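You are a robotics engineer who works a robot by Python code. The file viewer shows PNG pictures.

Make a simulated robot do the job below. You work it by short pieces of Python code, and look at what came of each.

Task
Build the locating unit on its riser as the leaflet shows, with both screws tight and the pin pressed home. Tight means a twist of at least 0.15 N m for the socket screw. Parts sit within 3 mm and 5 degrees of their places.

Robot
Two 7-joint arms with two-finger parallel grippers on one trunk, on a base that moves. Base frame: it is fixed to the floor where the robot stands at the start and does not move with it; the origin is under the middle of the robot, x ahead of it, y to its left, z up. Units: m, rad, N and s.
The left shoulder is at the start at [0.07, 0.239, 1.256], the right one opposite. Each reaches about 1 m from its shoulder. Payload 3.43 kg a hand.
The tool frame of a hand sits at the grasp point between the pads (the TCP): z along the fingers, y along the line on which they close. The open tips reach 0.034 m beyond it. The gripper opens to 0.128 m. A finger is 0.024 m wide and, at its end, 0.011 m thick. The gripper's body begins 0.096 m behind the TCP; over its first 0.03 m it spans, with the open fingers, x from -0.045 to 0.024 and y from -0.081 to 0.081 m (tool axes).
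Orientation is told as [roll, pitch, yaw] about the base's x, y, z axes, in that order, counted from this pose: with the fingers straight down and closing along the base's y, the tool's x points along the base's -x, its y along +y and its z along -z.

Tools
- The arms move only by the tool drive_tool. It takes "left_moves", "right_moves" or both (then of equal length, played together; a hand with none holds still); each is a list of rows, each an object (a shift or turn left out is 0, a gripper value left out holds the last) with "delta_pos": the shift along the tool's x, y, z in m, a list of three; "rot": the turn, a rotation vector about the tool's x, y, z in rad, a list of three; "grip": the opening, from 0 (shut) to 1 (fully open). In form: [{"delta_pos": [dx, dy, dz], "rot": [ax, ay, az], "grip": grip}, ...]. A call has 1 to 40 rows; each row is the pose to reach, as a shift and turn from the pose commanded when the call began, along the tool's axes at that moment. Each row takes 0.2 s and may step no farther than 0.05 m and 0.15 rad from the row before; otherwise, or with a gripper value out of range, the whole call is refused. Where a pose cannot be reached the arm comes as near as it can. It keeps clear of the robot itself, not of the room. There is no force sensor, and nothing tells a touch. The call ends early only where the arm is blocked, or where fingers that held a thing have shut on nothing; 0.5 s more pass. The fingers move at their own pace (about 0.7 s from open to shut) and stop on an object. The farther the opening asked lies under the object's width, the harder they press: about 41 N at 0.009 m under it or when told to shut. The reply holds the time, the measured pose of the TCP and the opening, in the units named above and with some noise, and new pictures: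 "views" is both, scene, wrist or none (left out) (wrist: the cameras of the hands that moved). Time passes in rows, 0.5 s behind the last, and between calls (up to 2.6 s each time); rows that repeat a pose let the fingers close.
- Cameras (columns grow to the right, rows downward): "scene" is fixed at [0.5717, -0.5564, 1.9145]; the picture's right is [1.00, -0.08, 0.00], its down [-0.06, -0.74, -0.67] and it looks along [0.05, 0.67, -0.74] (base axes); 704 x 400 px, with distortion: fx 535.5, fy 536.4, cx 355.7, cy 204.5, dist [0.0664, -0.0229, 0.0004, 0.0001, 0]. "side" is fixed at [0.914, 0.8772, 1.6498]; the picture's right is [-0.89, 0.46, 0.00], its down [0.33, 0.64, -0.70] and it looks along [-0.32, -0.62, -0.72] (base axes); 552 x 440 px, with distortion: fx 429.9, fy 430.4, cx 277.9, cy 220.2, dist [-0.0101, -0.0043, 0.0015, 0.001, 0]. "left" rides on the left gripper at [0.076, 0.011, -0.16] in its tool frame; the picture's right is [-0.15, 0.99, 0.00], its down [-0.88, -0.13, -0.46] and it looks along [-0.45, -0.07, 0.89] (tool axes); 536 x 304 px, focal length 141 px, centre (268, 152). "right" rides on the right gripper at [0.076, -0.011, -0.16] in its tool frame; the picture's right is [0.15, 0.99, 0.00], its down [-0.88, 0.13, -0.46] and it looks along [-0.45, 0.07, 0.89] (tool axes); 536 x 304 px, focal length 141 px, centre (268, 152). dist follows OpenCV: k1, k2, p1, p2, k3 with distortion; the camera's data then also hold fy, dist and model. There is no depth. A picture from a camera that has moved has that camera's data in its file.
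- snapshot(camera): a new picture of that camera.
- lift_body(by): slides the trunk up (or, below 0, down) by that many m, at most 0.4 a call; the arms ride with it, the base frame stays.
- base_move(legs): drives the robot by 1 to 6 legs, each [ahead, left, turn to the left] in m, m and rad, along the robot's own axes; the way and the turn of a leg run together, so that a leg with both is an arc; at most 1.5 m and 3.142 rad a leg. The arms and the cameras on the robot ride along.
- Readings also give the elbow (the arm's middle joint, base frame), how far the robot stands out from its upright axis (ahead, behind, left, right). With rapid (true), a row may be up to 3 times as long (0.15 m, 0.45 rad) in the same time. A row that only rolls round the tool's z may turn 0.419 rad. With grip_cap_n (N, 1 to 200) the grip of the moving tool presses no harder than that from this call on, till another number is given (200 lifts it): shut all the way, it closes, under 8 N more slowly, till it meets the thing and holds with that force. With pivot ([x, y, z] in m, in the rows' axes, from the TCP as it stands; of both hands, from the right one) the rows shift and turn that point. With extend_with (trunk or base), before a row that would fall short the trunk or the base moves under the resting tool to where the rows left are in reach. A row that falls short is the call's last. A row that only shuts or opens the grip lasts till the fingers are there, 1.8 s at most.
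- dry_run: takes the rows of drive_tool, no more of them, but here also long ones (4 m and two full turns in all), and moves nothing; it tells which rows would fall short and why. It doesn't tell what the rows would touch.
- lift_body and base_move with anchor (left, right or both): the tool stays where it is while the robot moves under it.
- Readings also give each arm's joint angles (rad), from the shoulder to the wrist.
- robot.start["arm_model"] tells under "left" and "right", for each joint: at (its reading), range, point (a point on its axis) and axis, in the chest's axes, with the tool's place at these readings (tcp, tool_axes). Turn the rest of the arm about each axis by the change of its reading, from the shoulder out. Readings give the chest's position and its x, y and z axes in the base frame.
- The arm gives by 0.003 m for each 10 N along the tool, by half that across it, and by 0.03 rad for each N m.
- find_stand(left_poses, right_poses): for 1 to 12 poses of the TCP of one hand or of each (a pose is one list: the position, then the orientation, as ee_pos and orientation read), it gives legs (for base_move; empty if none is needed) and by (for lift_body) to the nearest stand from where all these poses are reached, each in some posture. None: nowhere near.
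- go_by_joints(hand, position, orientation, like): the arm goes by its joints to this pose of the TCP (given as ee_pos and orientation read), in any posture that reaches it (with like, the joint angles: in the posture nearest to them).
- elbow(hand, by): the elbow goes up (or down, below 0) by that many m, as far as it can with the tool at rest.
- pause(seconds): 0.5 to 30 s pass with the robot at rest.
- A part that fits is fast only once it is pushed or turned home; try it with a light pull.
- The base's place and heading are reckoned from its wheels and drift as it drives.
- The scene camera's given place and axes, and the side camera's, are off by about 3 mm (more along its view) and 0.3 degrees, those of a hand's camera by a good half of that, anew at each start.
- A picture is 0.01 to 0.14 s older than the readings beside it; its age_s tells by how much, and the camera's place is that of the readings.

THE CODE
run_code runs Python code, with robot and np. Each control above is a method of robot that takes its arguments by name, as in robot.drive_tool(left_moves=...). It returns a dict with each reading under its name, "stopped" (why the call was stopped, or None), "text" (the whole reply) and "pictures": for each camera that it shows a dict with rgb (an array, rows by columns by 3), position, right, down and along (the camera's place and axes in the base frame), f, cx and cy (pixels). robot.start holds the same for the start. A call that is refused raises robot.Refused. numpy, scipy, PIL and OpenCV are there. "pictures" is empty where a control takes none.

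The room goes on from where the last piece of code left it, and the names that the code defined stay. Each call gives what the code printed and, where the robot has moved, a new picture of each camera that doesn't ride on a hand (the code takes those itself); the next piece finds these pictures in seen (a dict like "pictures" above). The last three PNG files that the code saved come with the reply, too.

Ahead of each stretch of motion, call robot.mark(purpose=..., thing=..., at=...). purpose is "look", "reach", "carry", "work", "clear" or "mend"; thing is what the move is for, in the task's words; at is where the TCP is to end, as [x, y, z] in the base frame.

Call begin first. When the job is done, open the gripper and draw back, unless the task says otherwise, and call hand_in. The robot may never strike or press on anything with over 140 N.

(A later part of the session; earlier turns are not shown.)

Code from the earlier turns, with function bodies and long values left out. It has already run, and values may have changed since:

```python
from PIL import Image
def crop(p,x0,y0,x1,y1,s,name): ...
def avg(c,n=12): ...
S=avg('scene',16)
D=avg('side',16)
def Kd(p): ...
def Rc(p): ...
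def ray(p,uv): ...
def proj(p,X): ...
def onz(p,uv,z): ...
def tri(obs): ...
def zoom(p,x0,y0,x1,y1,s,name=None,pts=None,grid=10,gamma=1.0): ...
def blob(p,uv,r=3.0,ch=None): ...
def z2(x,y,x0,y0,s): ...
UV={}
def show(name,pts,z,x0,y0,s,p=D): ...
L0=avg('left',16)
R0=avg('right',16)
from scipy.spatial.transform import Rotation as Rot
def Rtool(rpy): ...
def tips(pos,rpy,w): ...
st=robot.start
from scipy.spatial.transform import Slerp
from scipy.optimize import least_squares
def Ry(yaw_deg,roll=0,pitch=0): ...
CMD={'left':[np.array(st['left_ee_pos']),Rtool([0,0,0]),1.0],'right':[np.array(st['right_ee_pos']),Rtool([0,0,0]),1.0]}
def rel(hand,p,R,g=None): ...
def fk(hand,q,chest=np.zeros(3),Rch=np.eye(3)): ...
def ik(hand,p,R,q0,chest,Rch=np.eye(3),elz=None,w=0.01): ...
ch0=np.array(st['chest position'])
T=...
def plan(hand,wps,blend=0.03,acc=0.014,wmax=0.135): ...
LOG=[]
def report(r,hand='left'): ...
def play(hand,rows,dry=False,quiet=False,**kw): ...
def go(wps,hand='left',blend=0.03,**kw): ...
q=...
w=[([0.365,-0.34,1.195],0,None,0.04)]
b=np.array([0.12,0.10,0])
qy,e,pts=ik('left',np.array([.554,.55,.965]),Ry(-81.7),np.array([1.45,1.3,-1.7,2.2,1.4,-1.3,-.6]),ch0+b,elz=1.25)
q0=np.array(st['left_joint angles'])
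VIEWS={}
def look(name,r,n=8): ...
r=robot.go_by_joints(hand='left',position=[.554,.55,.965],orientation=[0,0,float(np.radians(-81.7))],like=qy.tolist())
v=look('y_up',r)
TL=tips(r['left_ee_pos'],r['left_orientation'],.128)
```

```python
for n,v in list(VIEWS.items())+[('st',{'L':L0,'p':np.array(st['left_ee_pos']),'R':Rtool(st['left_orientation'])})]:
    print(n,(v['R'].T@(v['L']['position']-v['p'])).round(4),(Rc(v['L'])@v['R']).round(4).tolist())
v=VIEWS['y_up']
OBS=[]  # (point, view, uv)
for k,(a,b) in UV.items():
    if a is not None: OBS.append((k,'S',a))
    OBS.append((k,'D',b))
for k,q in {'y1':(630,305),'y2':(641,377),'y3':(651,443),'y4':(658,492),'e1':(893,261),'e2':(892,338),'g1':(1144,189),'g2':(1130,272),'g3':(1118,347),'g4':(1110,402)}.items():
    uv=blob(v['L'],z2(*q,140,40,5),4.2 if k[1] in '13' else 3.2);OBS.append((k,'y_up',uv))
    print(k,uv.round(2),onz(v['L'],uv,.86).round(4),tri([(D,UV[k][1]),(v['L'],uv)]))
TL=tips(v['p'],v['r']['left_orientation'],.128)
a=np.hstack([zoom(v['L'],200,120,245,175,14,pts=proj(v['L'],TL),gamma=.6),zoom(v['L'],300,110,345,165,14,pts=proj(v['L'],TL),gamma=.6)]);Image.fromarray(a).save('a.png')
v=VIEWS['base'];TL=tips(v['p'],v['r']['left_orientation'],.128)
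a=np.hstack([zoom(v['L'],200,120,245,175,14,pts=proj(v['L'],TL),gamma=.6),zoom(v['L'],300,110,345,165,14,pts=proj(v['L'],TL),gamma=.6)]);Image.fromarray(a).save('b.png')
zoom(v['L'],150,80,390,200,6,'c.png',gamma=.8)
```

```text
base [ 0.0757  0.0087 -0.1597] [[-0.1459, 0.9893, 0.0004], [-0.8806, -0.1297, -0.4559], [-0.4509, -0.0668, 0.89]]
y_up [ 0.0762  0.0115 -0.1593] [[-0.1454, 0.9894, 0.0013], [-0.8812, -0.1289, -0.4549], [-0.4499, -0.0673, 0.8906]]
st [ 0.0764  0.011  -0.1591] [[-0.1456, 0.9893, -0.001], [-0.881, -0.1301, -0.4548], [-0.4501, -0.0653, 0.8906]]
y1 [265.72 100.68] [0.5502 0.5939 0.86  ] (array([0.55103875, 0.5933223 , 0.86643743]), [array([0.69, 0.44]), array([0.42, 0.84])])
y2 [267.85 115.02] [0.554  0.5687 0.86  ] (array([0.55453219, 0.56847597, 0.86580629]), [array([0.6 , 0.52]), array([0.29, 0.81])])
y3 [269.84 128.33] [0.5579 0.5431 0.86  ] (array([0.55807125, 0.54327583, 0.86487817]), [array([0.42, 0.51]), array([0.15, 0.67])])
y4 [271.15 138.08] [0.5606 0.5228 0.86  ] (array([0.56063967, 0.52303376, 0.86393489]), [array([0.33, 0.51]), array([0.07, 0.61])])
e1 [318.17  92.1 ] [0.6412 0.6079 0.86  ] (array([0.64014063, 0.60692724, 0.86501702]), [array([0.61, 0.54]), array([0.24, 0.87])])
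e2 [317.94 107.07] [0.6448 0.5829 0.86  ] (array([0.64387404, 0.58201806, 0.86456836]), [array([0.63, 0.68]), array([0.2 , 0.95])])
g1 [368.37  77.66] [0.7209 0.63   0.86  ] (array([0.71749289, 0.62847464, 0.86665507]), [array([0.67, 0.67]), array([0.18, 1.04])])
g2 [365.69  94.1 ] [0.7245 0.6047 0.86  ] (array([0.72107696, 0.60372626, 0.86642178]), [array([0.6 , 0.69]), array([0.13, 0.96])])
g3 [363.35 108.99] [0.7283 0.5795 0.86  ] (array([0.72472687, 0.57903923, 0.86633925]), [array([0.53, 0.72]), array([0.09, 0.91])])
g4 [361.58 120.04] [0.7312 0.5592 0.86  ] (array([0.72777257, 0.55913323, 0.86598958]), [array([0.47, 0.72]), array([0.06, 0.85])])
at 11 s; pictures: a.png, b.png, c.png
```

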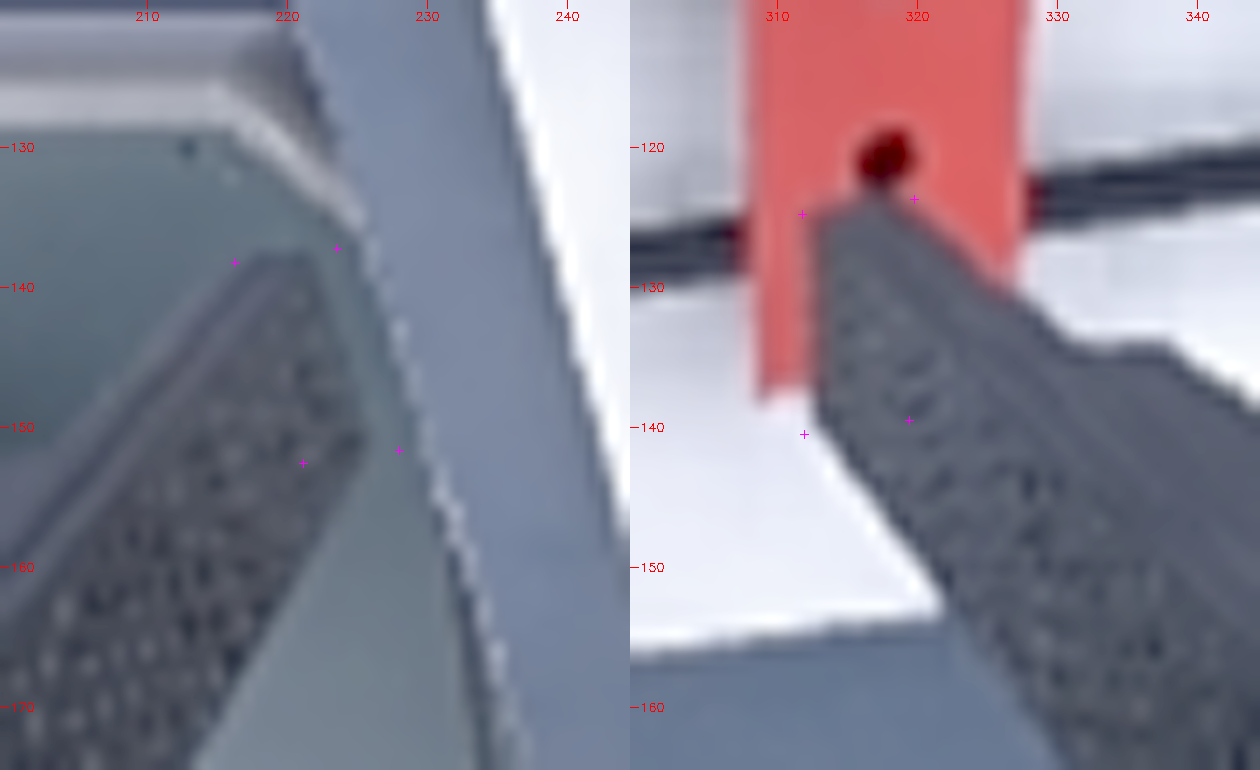

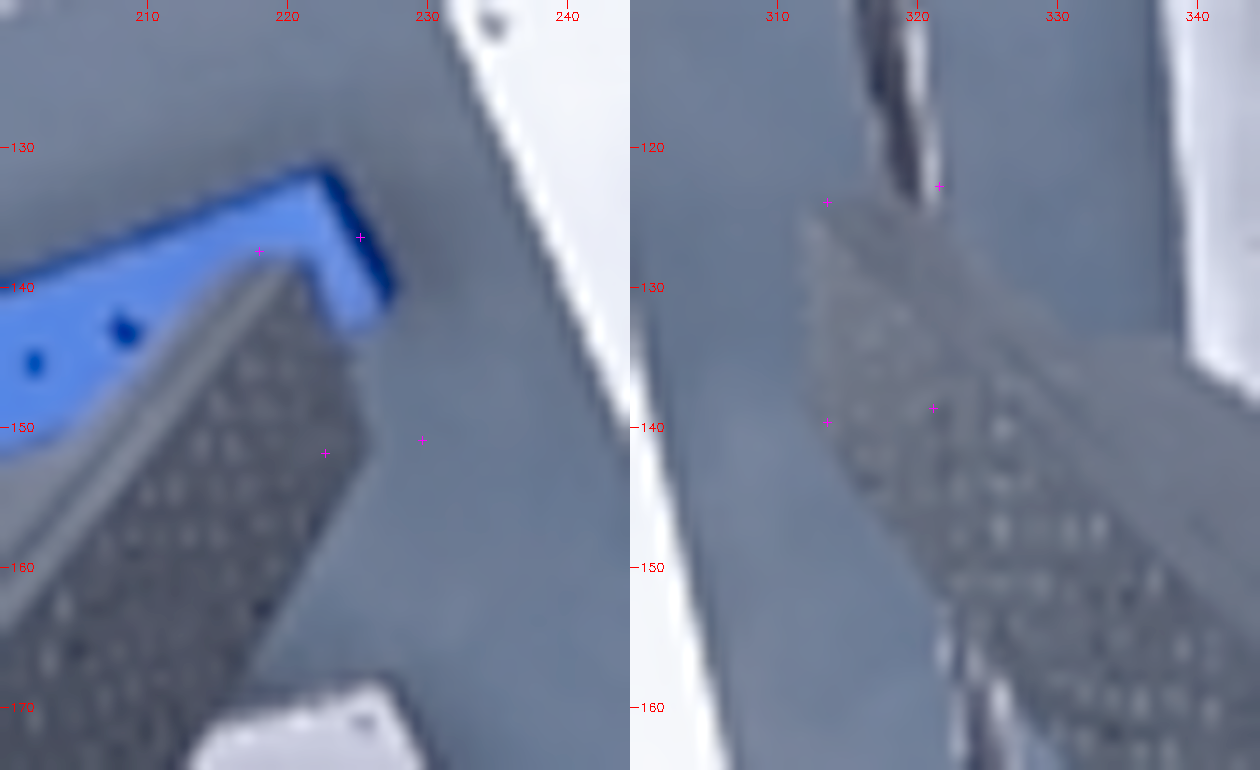

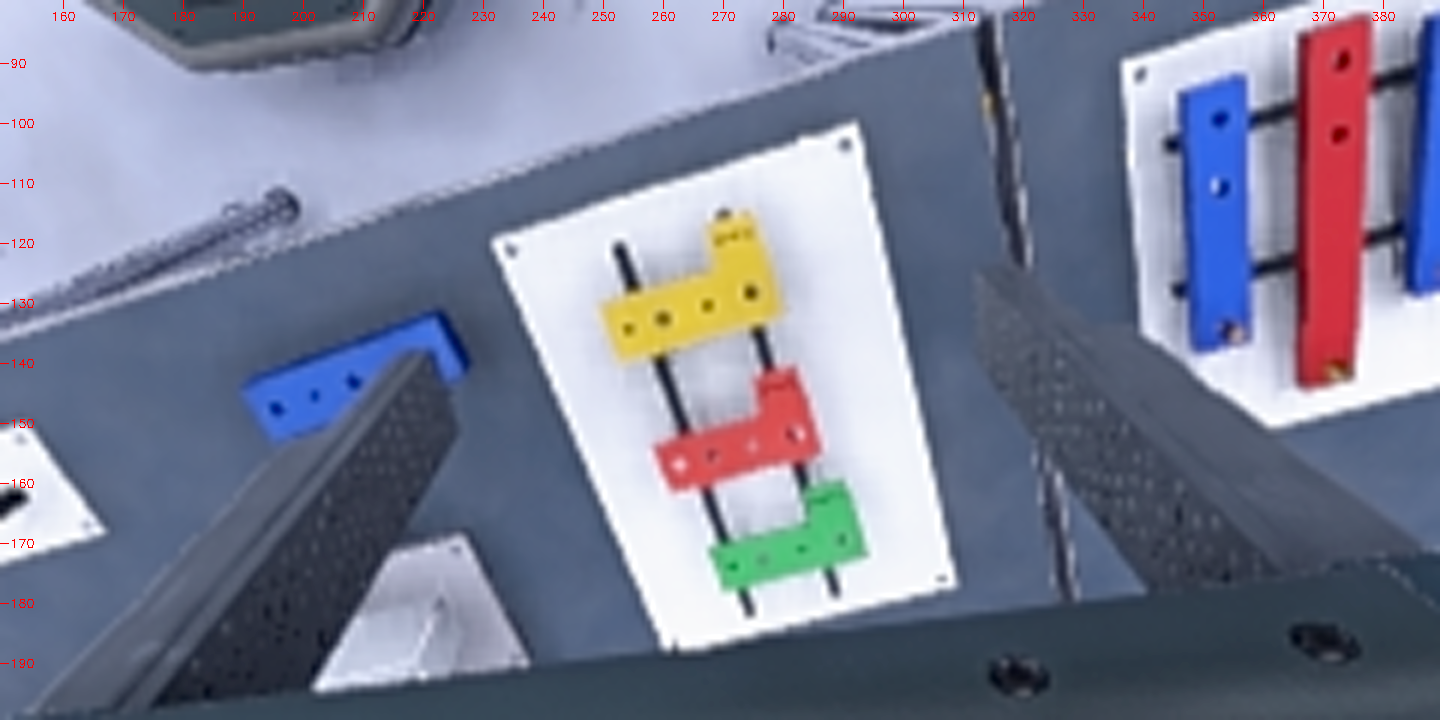

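```python
v=VIEWS['base']
for k,q in {'y1':(751,291),'y2':(708,305),'y3':(663,318),'y4':(628,328),'b5':(276,408),'b4':(315,395),'b3':(354,382),'g1':(842,539),'g2':(802,549),'g4':(733,566),'e3':(712,455)}.items():
    OBS.append((k,'base',blob(v['L'],z2(*q,150,80,6),2.3)))
VIEWS['st']={'L':L0}
for k,q in {'y1':(944,283),'y2':(903,293),'y3':(861,303),'b5':(501,378),'b4':(538,367),'b3':(575,356),'b2':(606,347),'b1':(642,336)}.items():
    OBS.append((k,'st',blob(L0,z2(*q,150,110,6),2.3)))
def corr(p,d,half=False):
    q=dict(p);R=Rc(p);R2=Rot.from_rotvec(d[3:6]).as_matrix()@R
    q['position']=np.array(p['position'])+R.T@d[:3];q['right'],q['down'],q['along']=R2
    q['cx']=p['cx']-.5*half;q['cy']=p['cy']-.5*half
    return q
CAL={'S':np.zeros(6),'D':np.zeros(6),'L':np.zeros(6)};PTS={}
DIST=[('y1','y4',.07),('g1','g4',.07),('b5','b2',.07),('r1','r2',.05),('y2','y4',.045),('g2','g4',.045)]
SAMEZ=[['y1','y2','y3','y4'],['g1','g2','g3','g4'],['e1','e2','e3','e4'],['b1','b2','b3','b4','b5'],['r1','r2']]
FIX=[] # (cam, X, uv, sigma)
def pj(p,X):
    R=np.array([p['right'],p['down'],p['along']]);x=R@(X-p['position']);x,y=x[0]/x[2],x[1]/x[2]
    if 'dist' in p:
        k1,k2,p1,p2,k3=p['dist'];r2=x*x+y*y;c=1+k1*r2+k2*r2*r2
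        x,y=x*c+2*p1*x*y+p2*(r2+2*x*x),y*c+p1*(r2+2*y*y)+2*p2*x*y
    return np.array([p['f']*x+p['cx'],p.get('fy',p['f'])*y+p['cy']])
def BA(verbose=True):
    names=sorted({o[0] for o in OBS});vs=sorted({o[1] for o in OBS}-{'S','D'})
    for n in names:
        if n not in PTS: PTS[n]=tri([({'S':S,'D':D}.get(o[1]) or VIEWS[o[1]]['L'],o[2]) for o in OBS if o[0]==n])[0]
    x0=np.r_[CAL['S'],CAL['D'],CAL['L'],np.zeros(6*len(vs)),np.concatenate([PTS[n] for n in names])]
    def un(x):
        cams={'S':corr(S,x[:6]),'D':corr(D,x[6:12])}
        for i,n in enumerate(vs): cams[n]=corr(VIEWS[n]['L'],x[12:18]+x[18+6*i:24+6*i],True)
        return cams,dict(zip(names,x[18+6*len(vs):].reshape(-1,3)))
    def f(x):
        cams,X=un(x)
        r=[(pj(cams[o[1]],X[o[0]])-o[2])/(o[3] if len(o)>3 else .15) for o in OBS]
        r+=[(pj(cams[c],Xf)-uv)/s for c,Xf,uv,s in FIX]
        sg=np.array([.003,.003,.005,.005,.005,.005]);r+=[x[:6]/sg,x[6:12]/sg,x[12:18]/(sg*.55)]
        for i,n in enumerate(vs): r.append(x[18+6*i:24+6*i]/(np.array([.002,.002,.001,.001,.001,.003]) if n=='st' else np.array([.0003]*3+[.0007]*3)))
        r.append([(np.linalg.norm(X[a]-X[b])-d)/.0003 for a,b,d in DIST])
        for g in SAMEZ: r.append([(X[a][2]-X[g[0]][2])/.0001 for a in g[1:]])
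        r.append([(X['y1'][2]-X['g1'][2]-.001)/.0002,(X['y1'][2]-X['e1'][2]-.002)/.0002])
        return np.concatenate(r)
    s=least_squares(f,x0,x_scale=.001,loss='soft_l1',f_scale=2);x=s.x
    CAL.update(S=x[:6],D=x[6:12],L=x[12:18]);cams,X=un(x);PTS.update(X)
    sd=np.sqrt(np.diag(np.linalg.inv(s.jac.T@s.jac)))
    for i,k in enumerate('SDL'): print(k,(CAL[k]*1e3).round(1),'+-',(sd[6*i:6*i+6]*1e3).round(1))
    for i,n in enumerate(vs): print(' ',n,(x[18+6*i:24+6*i]*1e3).round(2))
    res=s.fun[:2*len(OBS)].reshape(-1,2);print('rms(sig)',res.std().round(2),[(o[0],o[1],e.round(1).tolist()) for o,e in zip(OBS,res) if abs(e).max()>2.5])
    if verbose:
        for n,e in zip(names,sd[18+6*len(vs):].reshape(-1,3)): print(n,X[n].round(4),(e*1e3).round(1))
BA()
def C(p,k): return corr(p,CAL[k],k=='L')
v=VIEWS['y_up'];TL=tips(v['p'],v['r']['left_orientation'],.128)
a=np.hstack([zoom(v['D'],320,275,410,345,8,pts=proj(C(D,'D'),TL),gamma=.7),zoom(v['S'],275,105,365,175,8,pts=proj(C(S,'S'),TL))]);Image.fromarray(a).save('a.png')
```

```text
S [ 2.3 -2.5  3.6 -4.9 -2.   0.1] +- [2.6 2.9 3.4 2.1 1.7 2.5]
D [-0.1  0.  -3.2  0.8  1.3  0.4] +- [2.2 2.4 2.2 2.5 2.3 2.3]
L [ 1.6  0.1  1.6 -0.1 -0.2 -3.1] +- [0.8 1.2 2.  1.9 2.  2. ]
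  base [ 0.   -0.1  -0.09 -0.23  0.12 -0.38]
  st [ 1.27  2.54  0.78  0.24 -0.2   1.65]
  y_up [ 0.02  0.05  0.04  0.1  -0.03  0.11]
rms(sig) 1.32 [('b3', 'base', [-10.7, -8.5]), ('g1', 'base', [-3.0, -0.5])]
b1 [0.5615 0.4101 0.8701] [0.6 0.7 2.3]
b2 [0.5662 0.3865 0.8701] [0.7 0.7 2.4]
b3 [0.5702 0.3672 0.8701] [0.7 0.8 2.4]
b4 [0.5747 0.3423 0.8701] [0.7 0.8 2.4]
b5 [0.5796 0.3176 0.8701] [0.7 0.8 2.4]
e1 [0.6421 0.6066 0.8648] [0.6 0.7 2.4]
e2 [0.6458 0.5817 0.8647] [0.6 0.7 2.4]
e3 [0.6494 0.5569 0.8648] [0.7 0.7 2.4]
e4 [0.6526 0.5372 0.8648] [0.7 0.7 2.4]
g1 [0.7196 0.628  0.8658] [0.7 0.7 2.4]
g2 [0.723  0.6032 0.8658] [0.7 0.7 2.4]
g3 [0.7267 0.5785 0.8658] [0.7 0.7 2.4]
g4 [0.7297 0.5586 0.8658] [0.7 0.7 2.4]
r1 [0.7446 0.3587 0.9403] [0.8 0.9 2.2]
r2 [0.7519 0.3093 0.9403] [0.9 0.9 2.2]
y1 [0.5531 0.5932 0.8668] [0.6 0.6 2.4]
y2 [0.5567 0.5686 0.8668] [0.6 0.6 2.4]
y3 [0.5606 0.5438 0.8668] [0.6 0.6 2.4]
y4 [0.5633 0.524  0.8667] [0.6 0.6 2.4]
at 11 s; pictures: a.png
```

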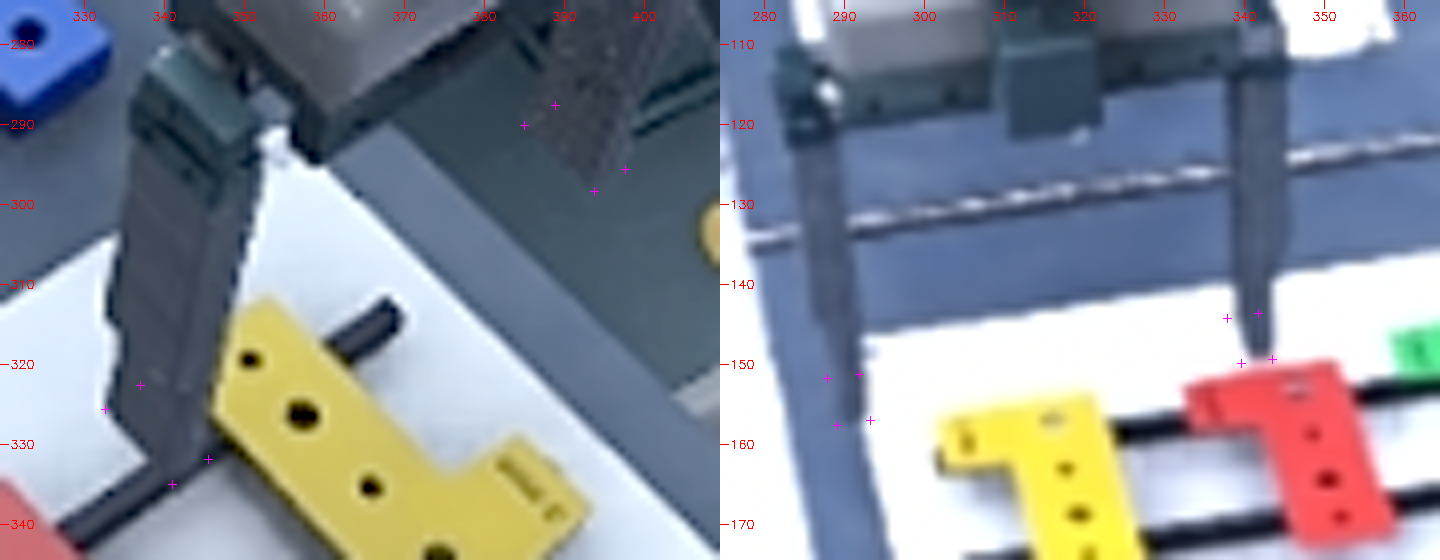

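```python
OBS[:]=[o for o in OBS if (o[0],o[1]) not in [('b3','base'),('g1','base')]]
def axis(a,b):
    d=PTS[b]-PTS[a];d[2]=0;d/=np.linalg.norm(d);return d,np.degrees(np.arctan2(d[1],d[0]))
for a,b in [('y1','y4'),('g1','g4'),('b1','b5'),('r1','r2')]: print(a,axis(a,b))
d,yw=axis('y1','y4');g=PTS['y1']+d*.036;g[2]=0.8945
robot.mark(purpose='reach',thing='yellow shim',at=g.tolist())
r=go([(g+[0,0,.025],yw,.44,.014),(g,yw,.44,.01)],blend=.015)
v=look('y_at',r)
MP=np.array([.076,.011,-.16])
def tv(v): return tips(v['p'],v['r']['left_orientation'],v['w'])
def trio(v,X,pts=None,name='a.png',hw=30,s=9,gs=(1,.8,1.2)):
    out=[]
    for k,gm in zip('LDS',gs):
        c=C(v[k],k);u,w=proj(c,X)[0].astype(int);h=hw if k!='L' else int(hw*1.5);H_,W_=v[k]['rgb'].shape[:2]
        u=min(max(u,h),W_-h);w=min(max(w,h),H_-h)
        out.append(zoom(v[k],u-h,w-h,u+h,w+h,s*hw/h,pts=None if pts is None else proj(c,pts),gamma=gm))
    Image.fromarray(np.hstack(out)).save(name)
trio(v,g-[0,0,.03],tv(v),hw=34,s=8)
for k in ['y1','y2','y3','y4','e1','e2','g2','g3']:
    u0=proj(C(v['L'],'L'),PTS[k])[0];uv=blob(v['L'],u0,5 if k[1] in '13' else 3.8);print(k,(uv-u0).round(2));OBS.append((k,'y_at',uv))
zoom(v['L'],140,40,460,200,4,'b.png',grid=20)
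print((v['R'].T@(v['L']['position']-v['p'])).round(4))
```

```text
y1 (array([ 0.14570984, -0.98932737,  0.        ]), np.float64(-81.62161361707001))
g1 (array([ 0.14369583, -0.9896219 ,  0.        ]), np.float64(-81.73823536058785))
b1 (array([ 0.19173198, -0.98144732,  0.        ]), np.float64(-78.94612225183283))
r1 (array([ 0.1446717 , -0.98947971,  0.        ]), np.float64(-81.68173172222357))
t 12.4 stop None pos [0.5585 0.5593 0.8951] rpy [-0.004, -0.004, -1.425] w 0.0566 | err mm [0.1 1.7 0.6] mrad [-4.5  3.4 -0.4] q [1.319, 1.386, -1.656, 2.114, 1.356, -1.309, -0.665] chest z 1.2548
y1 [-0.38  0.28]
y2 [-0.2   0.41]
y3 [-0.36  0.3 ]
y4 [-0.21  0.46]
e1 [-0.24  0.37]
e2 [-0.13  0.32]
g2 [-0.05  0.23]
g3 [0.06 0.3 ]
[ 0.0747  0.0097 -0.1589]
at 12 s; pictures: scene, side, a.png, b.png
```

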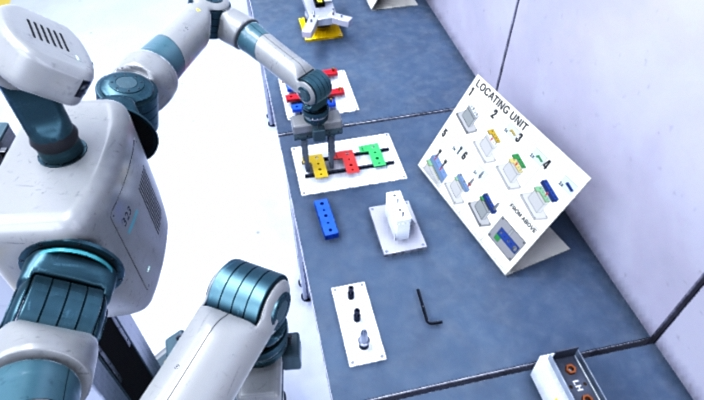

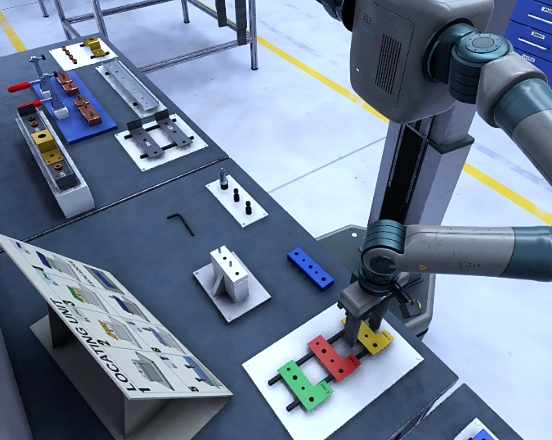

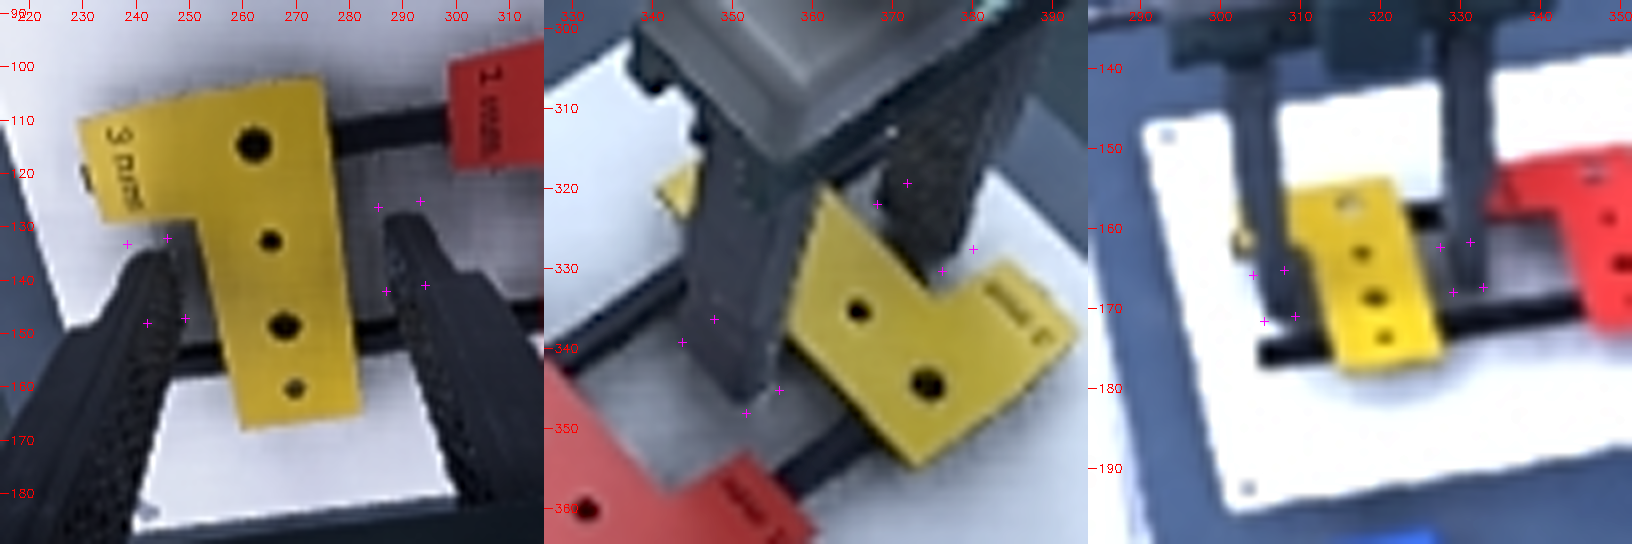

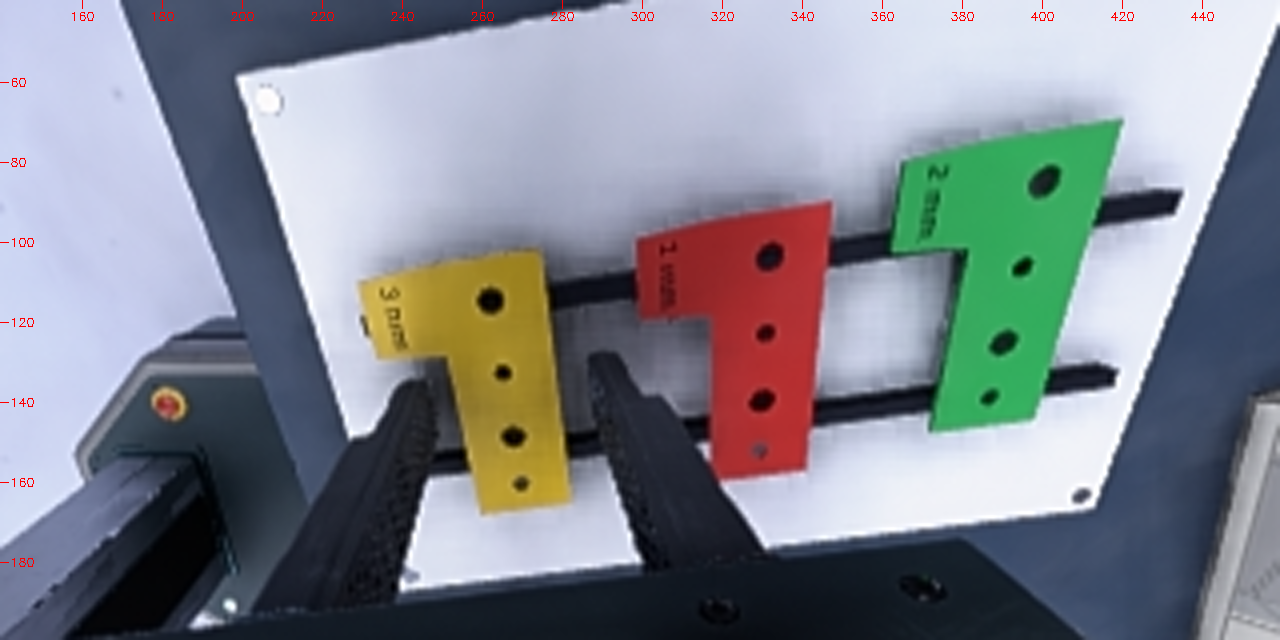

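```python
BA()
def mount():
    Rs=[v['R'].T@Rc(v['L']).T for v in VIEWS.values() if 'R' in v]
    Rm=Rot.from_matrix(np.array(Rs)).mean().as_matrix()
    ps=np.array([(Rc(v['L']).T@Rm.T).T@(v['L']['position']-v['p']) for v in VIEWS.values() if 'R' in v])
    return Rm,ps
MR,ps=mount();MP=np.array([.0758,.0108,-.1596])
def tcp(Lp):
    R=Rc(Lp).T@MR.T;return np.array(Lp['position'])-R@MP,R
def fine(v):
    p,R=tcp(v['L']);print('cam-derived tcp',p.round(4),'vs cmd mm',((p-v['cmd'][0])*1e3).round(2),'mrad',(Rot.from_matrix(R@v['cmd'][1].T).as_rotvec()*1e3).round(2));return p,R
for n in ['y_up','y_at']: fine(VIEWS[n])
def tv(v):
    p,R=tcp(v['L']);w=v['w']
    return np.array([p+R@np.array([x,s*(w/2+t),0.034]) for s in(-1,1) for x in(-.012,.012) for t in (0,.011)])
trio(v,g-[0,0,.03],tv(v),hw=22,s=12,gs=(.6,.6,.8))
```

```text
S [ 1.8 -2.2  4.2 -5.7 -2.1  0. ] +- [2.5 2.9 3.3 2.1 1.7 2.5]
D [ 0.2  0.  -2.9  0.2  1.2  0.6] +- [2.2 2.3 2.1 2.4 2.3 2.3]
L [ 1.6  0.2  1.2  0.5 -0.5 -2.7] +- [0.8 1.1 2.  1.9 2.  1.9]
  base [-0.   -0.08 -0.09 -0.18  0.02 -0.15]
  st [ 1.17  2.49  0.61  0.24 -0.19  0.8 ]
  y_at [ 0.15 -0.15  0.1  -0.17 -0.02 -0.14]
  y_up [-0.12  0.2  -0.05  0.27  0.06  0.08]
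rms(sig) 0.44 []
b1 [0.5613 0.4102 0.8711] [0.6 0.7 2.3]
b2 [0.5659 0.3866 0.8711] [0.6 0.7 2.3]
b3 [0.5696 0.3671 0.8711] [0.6 0.7 2.3]
b4 [0.5746 0.3425 0.8711] [0.7 0.7 2.3]
b5 [0.5794 0.3179 0.8711] [0.7 0.7 2.3]
e1 [0.6417 0.6065 0.8659] [0.6 0.6 2.3]
e2 [0.6455 0.5817 0.8659] [0.6 0.6 2.3]
e3 [0.6491 0.5569 0.8659] [0.6 0.7 2.3]
e4 [0.6523 0.5373 0.8659] [0.6 0.7 2.3]
g1 [0.7191 0.6279 0.8669] [0.7 0.7 2.3]
g2 [0.7226 0.6032 0.8669] [0.7 0.7 2.3]
g3 [0.7263 0.5785 0.8669] [0.7 0.7 2.3]
g4 [0.7292 0.5586 0.8669] [0.7 0.7 2.3]
r1 [0.7442 0.3589 0.9411] [0.8 0.9 2.1]
r2 [0.7514 0.3095 0.9411] [0.9 0.9 2.1]
y1 [0.5529 0.5932 0.8679] [0.5 0.6 2.3]
y2 [0.5566 0.5686 0.8679] [0.5 0.6 2.3]
y3 [0.5603 0.5439 0.868 ] [0.5 0.6 2.3]
y4 [0.5632 0.524  0.8679] [0.5 0.6 2.3]
cam-derived tcp [0.5544 0.5501 0.9646] vs cmd mm [ 0.43  0.15 -0.41] mrad [-2.42 -0.7   0.79]
cam-derived tcp [0.558  0.5581 0.8944] vs cmd mm [-0.33  0.54 -0.1 ] mrad [-3.94  0.91  0.35]
at 12 s; pictures: a.png
```

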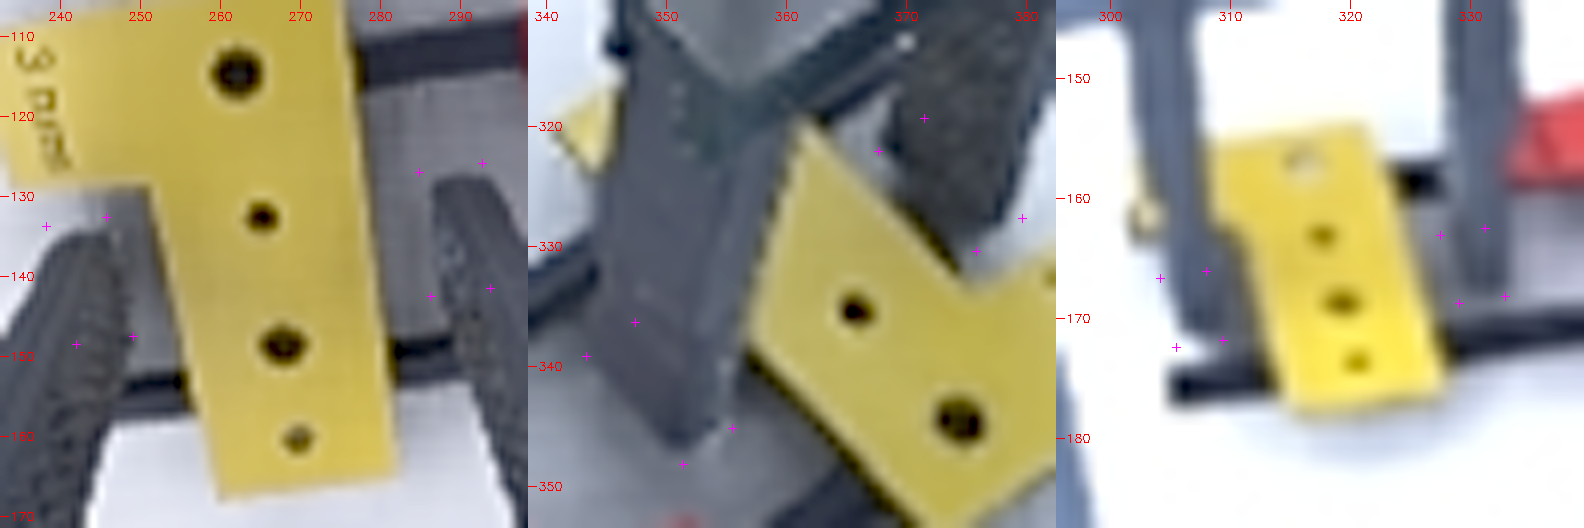

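```python
def grip(g,hand='left',**kw):
    p,R,_=CMD[hand];return play(hand,[(p,R,g)],**kw)
r=grip(0.0,grip_cap_n=25)
v=look('y_grip',r);fine(v)
for k in ['y1','y2','y3','y4']:
    u0=proj(C(v['L'],'L'),PTS[k])[0];uv=blob(v['L'],u0,5 if k[1] in '13' else 3.8);print(k,uv.round(2),(uv-u0).round(2))
trio(v,g-[0,0,.03],None,hw=26,s=10,gs=(.7,.7,.9))
assert 0.029<r['left_grip_width']<0.04
dr,yr=axis('r1','r2');nr=np.array([-dr[1],dr[0],0])
tgt=PTS['r1']+dr*.0355
via=tgt-nr*.052+dr*.0;via[2]=1.015
robot.mark(purpose='carry',thing='yellow shim',at=[tgt[0],tgt[1],0.974])
r=go([(g+[0,0,.06],None,None,.025),(via,yr,None,.04)],blend=.04)
v=look('y_via',r);fine(v)
RP=np.array([PTS['r1'],PTS['r2'],PTS['r1']+dr*.025,PTS['r1']+dr*.07,PTS['r1']+dr*.025+[0,0,.0145],PTS['r1']+dr*.07+[0,0,.0145]])
zoom(v['L'],220,85,340,185,10,'b.png',pts=proj(C(v['L'],'L'),RP))
```

```text
t 13.5 stop None pos [0.5582 0.5591 0.8951] rpy [-0.006, -0.004, -1.422] w 0.0358 | err mm [-0.2  1.5  0.6] mrad [-4.8  5.3  2.6] q [1.319, 1.386, -1.656, 2.112, 1.358, -1.311, -0.667] chest z 1.2548
cam-derived tcp [0.5582 0.5579 0.8955] vs cmd mm [-0.14  0.32  0.96] mrad [-4.7   4.19 -0.7 ]
y1 [262.98 114.36] [0.67 0.08]
y2 [265.74 132.56] [0.44 0.4 ]
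y3 [268.52 148.36] [0.51 0.2 ]
y4 [270.51 160.2 ] [0.64 0.4 ]
t 17.2 stop None pos [0.6992 0.317  1.0149] rpy [0.0, -0.001, -1.424] w 0.0358 | err mm [ 1.3  0.7 -0.1] mrad [-1.  -0.1  1.8] q [1.58, 0.752, -1.574, 1.909, 1.576, -1.567, -0.267] chest z 1.2493
cam-derived tcp [0.6975 0.3135 1.014 ] vs cmd mm [-0.41 -2.8  -1.03] mrad [-2.24 -0.81  1.01]
at 17 s; pictures: scene, side, a.png, b.png
```

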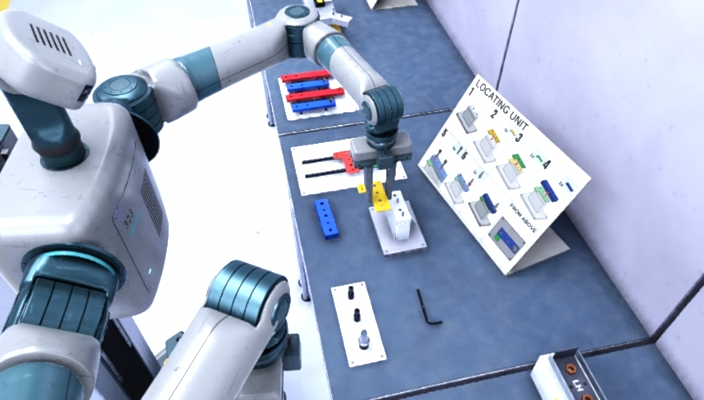

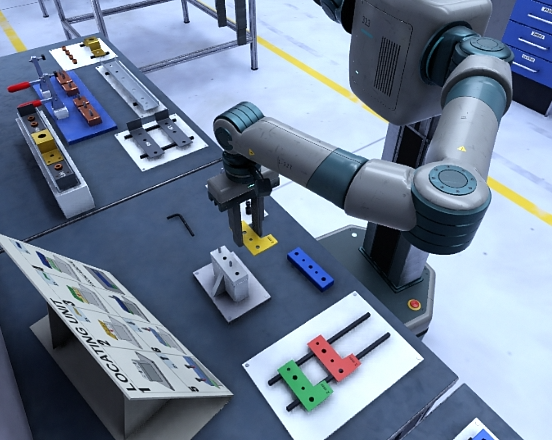

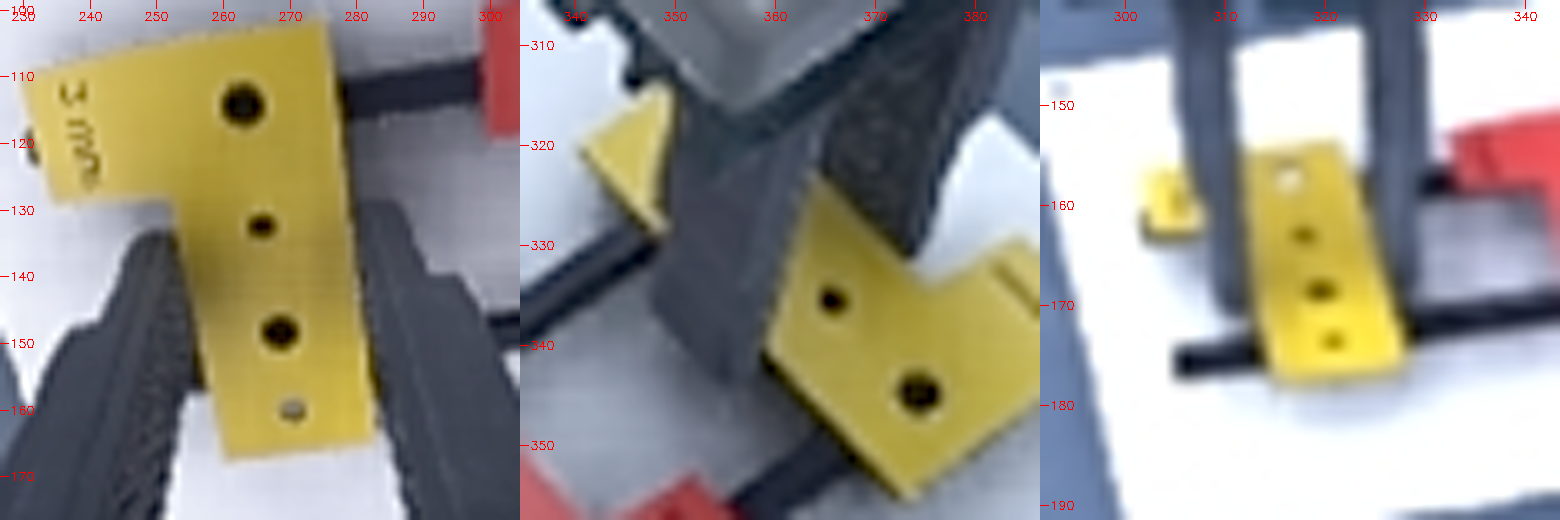

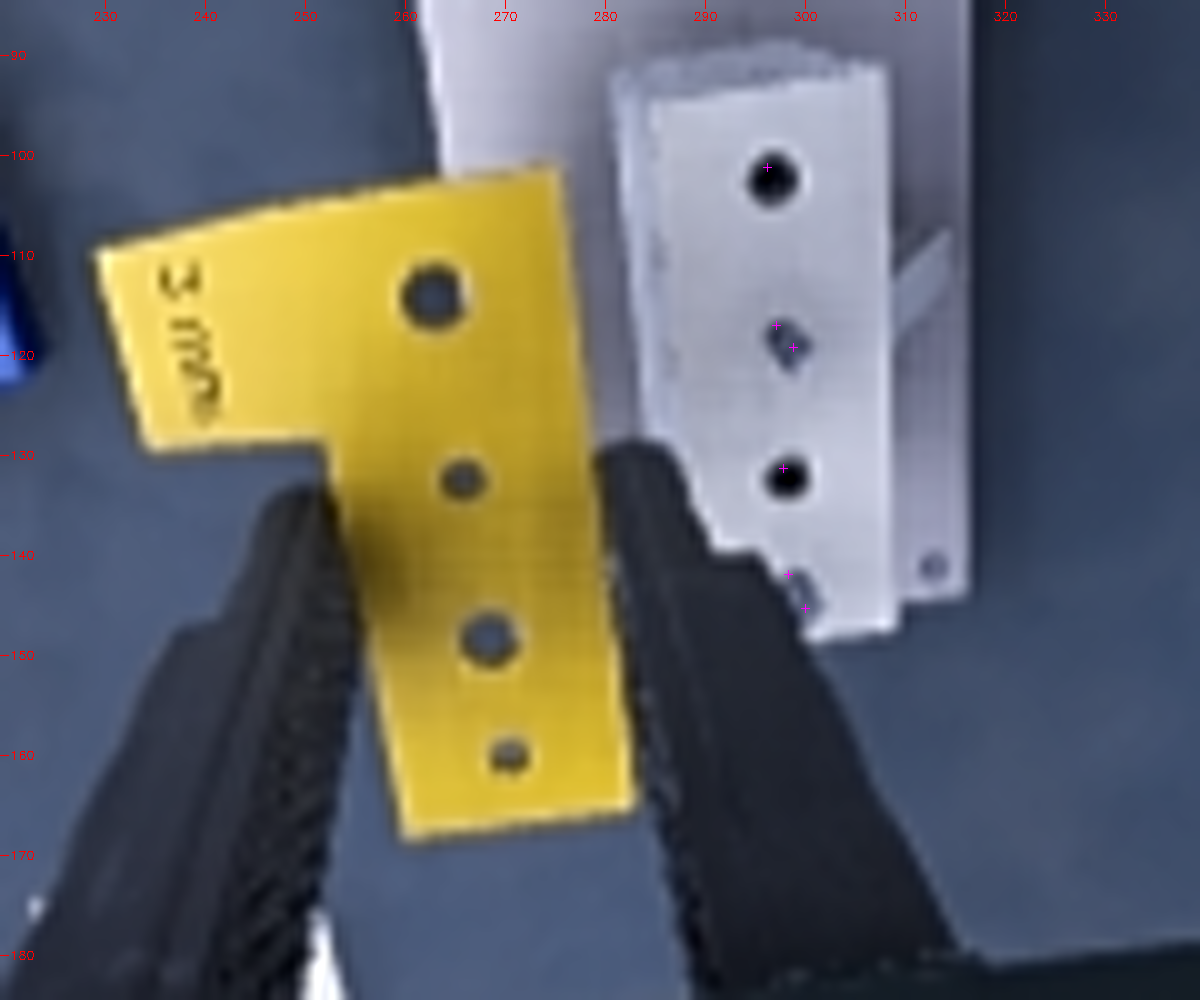

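```python
def fuse(v):
    p1,R1=tcp(v['L0'] if 'L0' in v else v['L'])
    ps=[p1,v['p']];Rs=[R1,v['R']];w=[1,1];wr=[1,1]
    if v is not VIEWS.get('base'): ps.append(v['cmd'][0]);Rs.append(v['cmd'][1]);w.append(1.5);wr.append(.3)
    p=np.average(ps,0,w);R=Rot.from_matrix(np.array(Rs)).mean(wr).as_matrix()
    if 'L0' not in v: v['L0']=dict(v['L'])
    v['L']['position']=p+R@MP;v['L']['right'],v['L']['down'],v['L']['along']=(R@MR).T
    return p,R
for n in VIEWS:
    if n!='st': fuse(VIEWS[n])
def look(name,r,n=8):
    v={'r':r,'L':avg('left',n),'S':avg('scene',n),'D':avg('side',n),'cmd':list(CMD['left'])}
    v['p']=np.array(r['left_ee_pos']);v['R']=Rtool(r['left_orientation']);v['w']=r['left_grip_width'];VIEWS[name]=v;fine(v);fuse(v);return v
def BA(verbose=()):
    names=sorted({o[0] for o in OBS});vs=sorted({o[1] for o in OBS}-{'S','D'})
    for n in names:
        if n not in PTS: PTS[n]=tri([(C(S,'S') if o[1]=='S' else C(D,'D') if o[1]=='D' else C(VIEWS[o[1]]['L'],'L'),o[2]) for o in OBS if o[0]==n])[0]
    x0=np.r_[CAL['S'],CAL['D'],CAL['L'],np.zeros(6*len(vs)),np.concatenate([PTS[n] for n in names])]
    def un(x):
        cams={'S':corr(S,x[:6]),'D':corr(D,x[6:12])}
        for i,n in enumerate(vs): cams[n]=corr(VIEWS[n]['L'],x[12:18]+x[18+6*i:24+6*i],True)
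        return cams,dict(zip(names,x[18+6*len(vs):].reshape(-1,3)))
    def f(x):
        cams,X=un(x)
        r=[(pj(cams[o[1]],X[o[0]])-o[2])/(o[3] if len(o)>3 else .1) for o in OBS]
        r+=[(pj(cams[c],Xf)-uv)/s for c,Xf,uv,s in FIX]
        sg=np.array([.003,.003,.005,.005,.005,.005]);r+=[x[:6]/sg,x[6:12]/sg,x[12:18]/(sg*.55)]
        for i,n in enumerate(vs): r.append(x[18+6*i:24+6*i]/(np.array([.002,.002,.001,.0015,.0015,.003]) if n=='st' else np.array([.0006]*3+[.0012]*3)))
        r.append([(np.linalg.norm(X[a]-X[b])-d)/.0002 for a,b,d in DIST])
        for g in SAMEZ: r.append([(X[a][2]-X[g[0]][2])/.0001 for a in g[1:]])
        r.append([(X['y1'][2]-X['g1'][2]-.001)/.0002,(X['y1'][2]-X['e1'][2]-.002)/.0002,(X['y1'][2]-.866)/.001])
        return np.concatenate(r)
    s=least_squares(f,x0,x_scale=.001,loss='soft_l1',f_scale=2,max_nfev=25);x=s.x
    CAL.update(S=x[:6],D=x[6:12],L=x[12:18]);cams,X=un(x);PTS.update(X);CAMS.update(cams)
    sd=np.sqrt(np.diag(np.linalg.inv(s.jac.T@s.jac)))
    for i,k in enumerate('SDL'): print(k,(CAL[k]*1e3).round(1),'+-',(sd[6*i:6*i+6]*1e3).round(1))
    for i,n in enumerate(vs): print(' ',n,(x[18+6*i:24+6*i]*1e3).round(2))
    res=s.fun[:2*len(OBS)].reshape(-1,2);print('rms(sig)',res.std().round(2),[(o[0],o[1],e.round(1).tolist()) for o,e in zip(OBS,res) if abs(e).max()>2.5])
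    for n in verbose: print(n,(X[n]*1e3).round(2))
CAMS={}
def blob2(p,uv,r,g):
    u,v=uv
    for it in range(6):
        x0,y0=int(round(u)),int(round(v)); R=int(r+3)
        yy,xx=np.mgrid[y0-R:y0+R+1,x0-R:x0+R+1]; sub=g[y0-R:y0+R+1,x0-R:x0+R+1]
        d=np.hypot(xx-u,yy-v); m=(d>r-0.4)&(d<r+.9)
        A=np.c_[np.ones(m.sum()),xx[m]-u,yy[m]-v];c=np.linalg.lstsq(A,sub[m],rcond=None)[0];bg=c[0]+c[1]*(xx-u)+c[2]*(yy-v)
        e=1-sub/bg;w=np.clip(e-.08*e[d<r].max(),0,None)*np.clip(r+.5-d,0,1)
        u,v=(w*xx).sum()/w.sum(),(w*yy).sum()/w.sum()
    return np.array([u,v])
def lum(p): return p['f32']@np.array([.3,.59,.11])
v=VIEWS['y_via']
for k,q,rr in [('r1',(296.7,102.4),4.2),('r2',(298.2,132.4),3.8)]: OBS.append((k,'y_via',blob2(v['L'],q,rr,lum(v['L']))))
HY={'1':(262.98,114.36),'2':(265.74,132.56),'3':(268.52,148.36),'4':(270.51,160.2)}
pv,Rv=tcp(v['L']);HP=[]
for k,q in HY.items():
    uv=blob2(v['L'],q,5 if k in '13' else 3.8,lum(v['L']));print(k,uv.round(2));HY[k]=uv
    HP.append(onz(C(v['L'],'L'),uv,pv[2]-.0285))
trio(v,HP[1]+[.02,0,-.02],np.array(HP),hw=30,s=9,gs=(1,.8,1.5))
zoom(v['L'],60,0,476,210,3.5,'b.png',grid=20,pts=proj(C(v['L'],'L'),[PTS['b%d'%i] for i in range(1,6)]))
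```

```text
1 [262.76 114.25]
2 [265.81 132.61]
3 [268.39 148.64]
4 [270.49 160.3 ]
at 17 s; pictures: a.png, b.png
```

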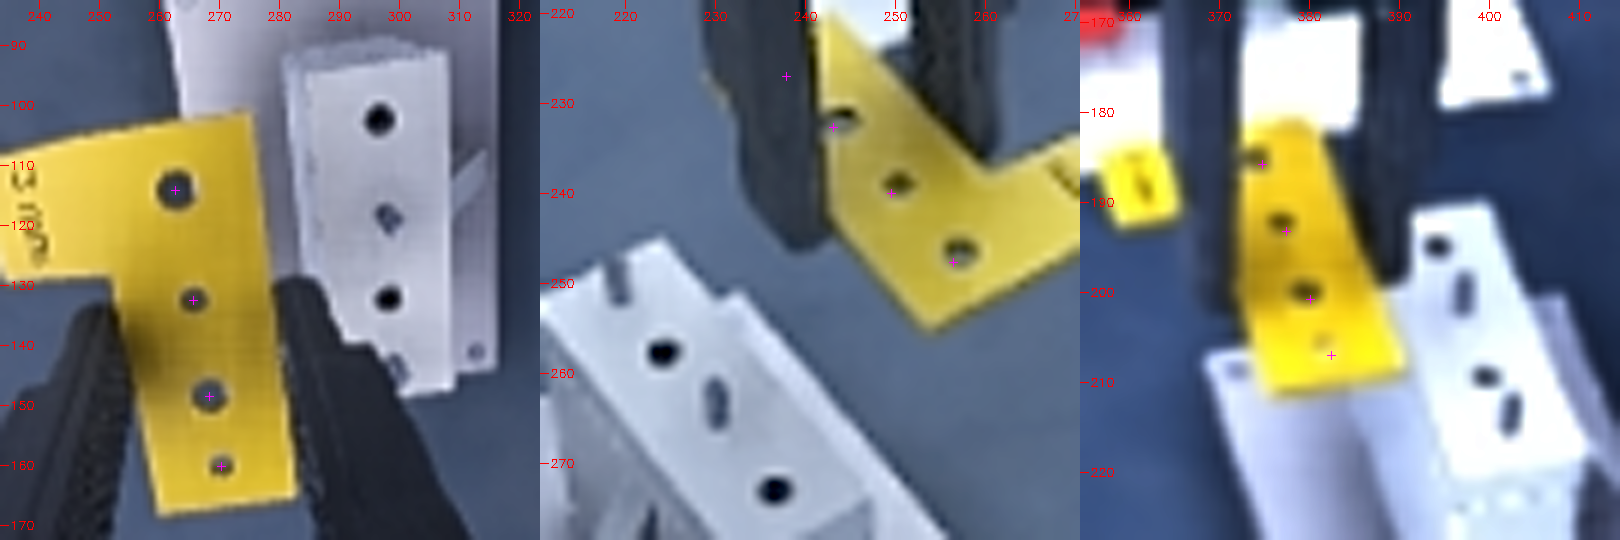

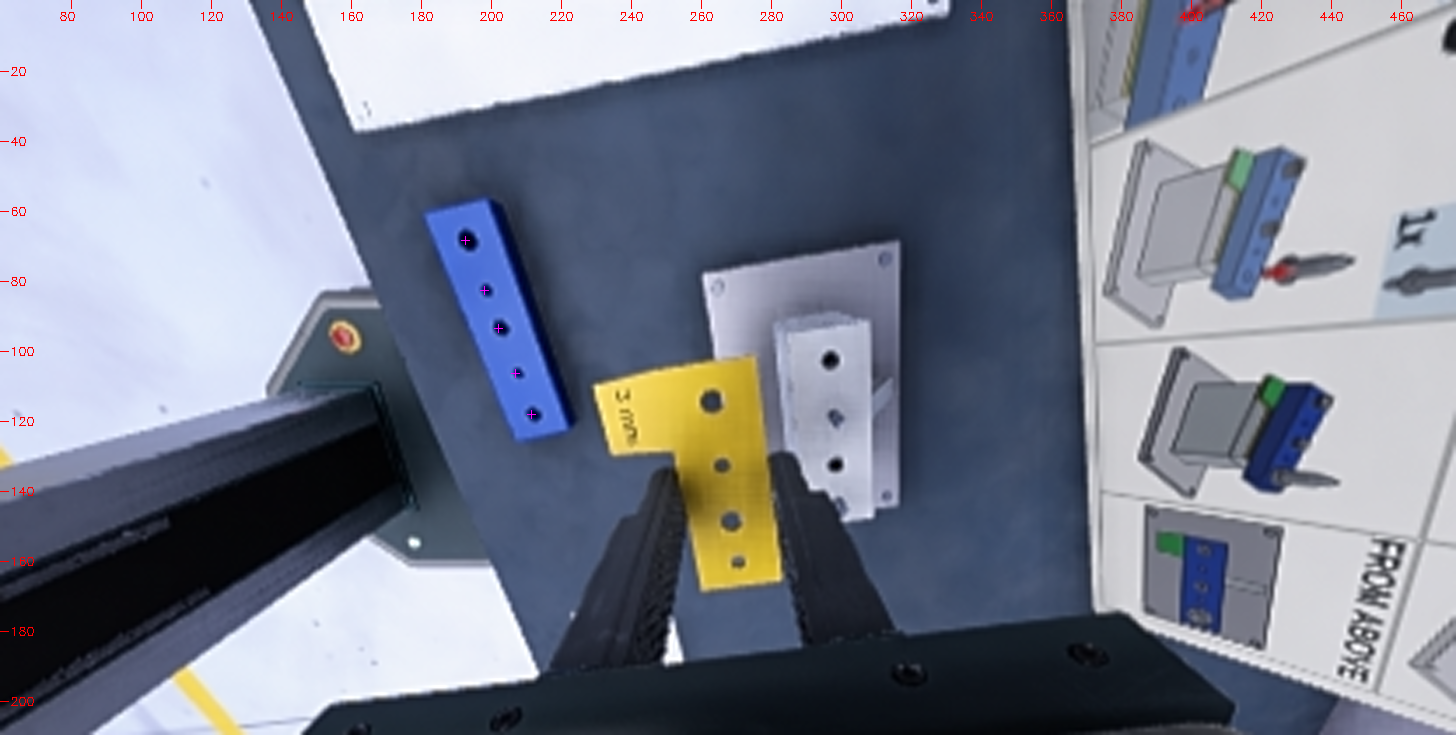

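```python
v=VIEWS['y_via'];c=C(v['L'],'L')
for i in range(1,6):
    k='b%d'%i;OBS.append((k,'y_via',blob2(v['L'],proj(c,PTS[k])[0],4 if i%2 else 3,v['L']['f32'][...,2])))
for k in '1234': OBS.append(('v'+k,'y_via',HY[k]))
def yel(p): return np.clip(p['f32'][...,0]-0.3*p['f32'][...,2],1,None)
for k,q,rr in [('v1',(257,246.5),3.3),('v2',(250.5,239),2.8)]: OBS.append((k,'D',blob2(v['D'],q,rr,yel(v['D']))));print(OBS[-1],blob2(v['D'],q,rr,lum(v['D'])))
for k,q,rr in [('v2',(377,192),2.5),('v3',(379.7,200),3)]: OBS.append((k,'S',blob2(v['S'],q,rr,lum(v['S']))))
for k,q in [('r1',(394.2,194.9)),('r2',(399.5,209.4))]:
    uv=blob2(v['S'],q,2.4,lum(v['S']));print(k,uv,UV[k][0],blob2(v['D'],UV[k][1],3.2,lum(v['D'])),UV[k][1])
DIST+= [('v1','v4',.07),('v2','v4',.045),('v1','v3',.05)]
BA(['r1','r2','v1','v2','v3','v4','y1','g1','b1','b5'])
Image.fromarray(np.rot90(zoom(v['L'],360,0,536,230,6,grid=0))).save('a.png')
```

```text
('v1', 'D', array([257.2275173 , 246.52766774])) [257.27052256 246.41801612]
('v2', 'D', array([250.40465462, 239.00516859])) [250.3956342  238.94465775]
r1 [394.25111182 194.95561419] [394.14335243 194.94432591] [236.66486186 273.05184804] [236.68727222 273.05592613]
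r2 [399.63113934 209.39121333] [399.54188525 209.44948173] [224.26671976 257.77213012] [224.29870264 257.79486303]
S [ 2.3 -3.1  1.9 -4.3 -1.5  1.5] +- [2.1 2.5 2.4 1.7 1.4 1.8]
D [-0.8  1.7 -3.1 -0.5  0.2  3.2] +- [1.8 1.9 1.5 2.  1.8 1.5]
L [ 0.4 -0.5  2.  -0.2 -1.4 -1.2] +- [0.7 0.8 1.  1.6 1.5 1.6]
  base [-0.13 -0.18 -0.7  -0.02  0.13 -0.67]
  st [ 1.62  2.03  0.61  0.45 -0.63  1.07]
  y_at [ 0.21 -0.28  0.47 -0.41 -0.02 -0.23]
  y_up [ 0.28 -0.05  0.18  0.13 -0.23  0.41]
  y_via [-0.47  0.29 -0.13 -0.03  0.25  0.08]
rms(sig) 2.64 [('g4', 'base', [3.1, 1.0]), ('v1', 'D', [-0.5, 33.6])]
r1 [744.32 359.35 939.6 ]
r2 [751.63 309.9  939.6 ]
v1 [691.26 348.47 973.53]
v2 [695.77 326.41 987.73]
v3 [699.43 301.37 987.12]
v4 [ 701.52  305.62 1027.45]
y1 [552.05 593.42 866.19]
g1 [718.59 628.54 865.19]
b1 [560.66 410.22 869.48]
b5 [578.99 317.81 869.5 ]
at 17 s; pictures: a.png
```

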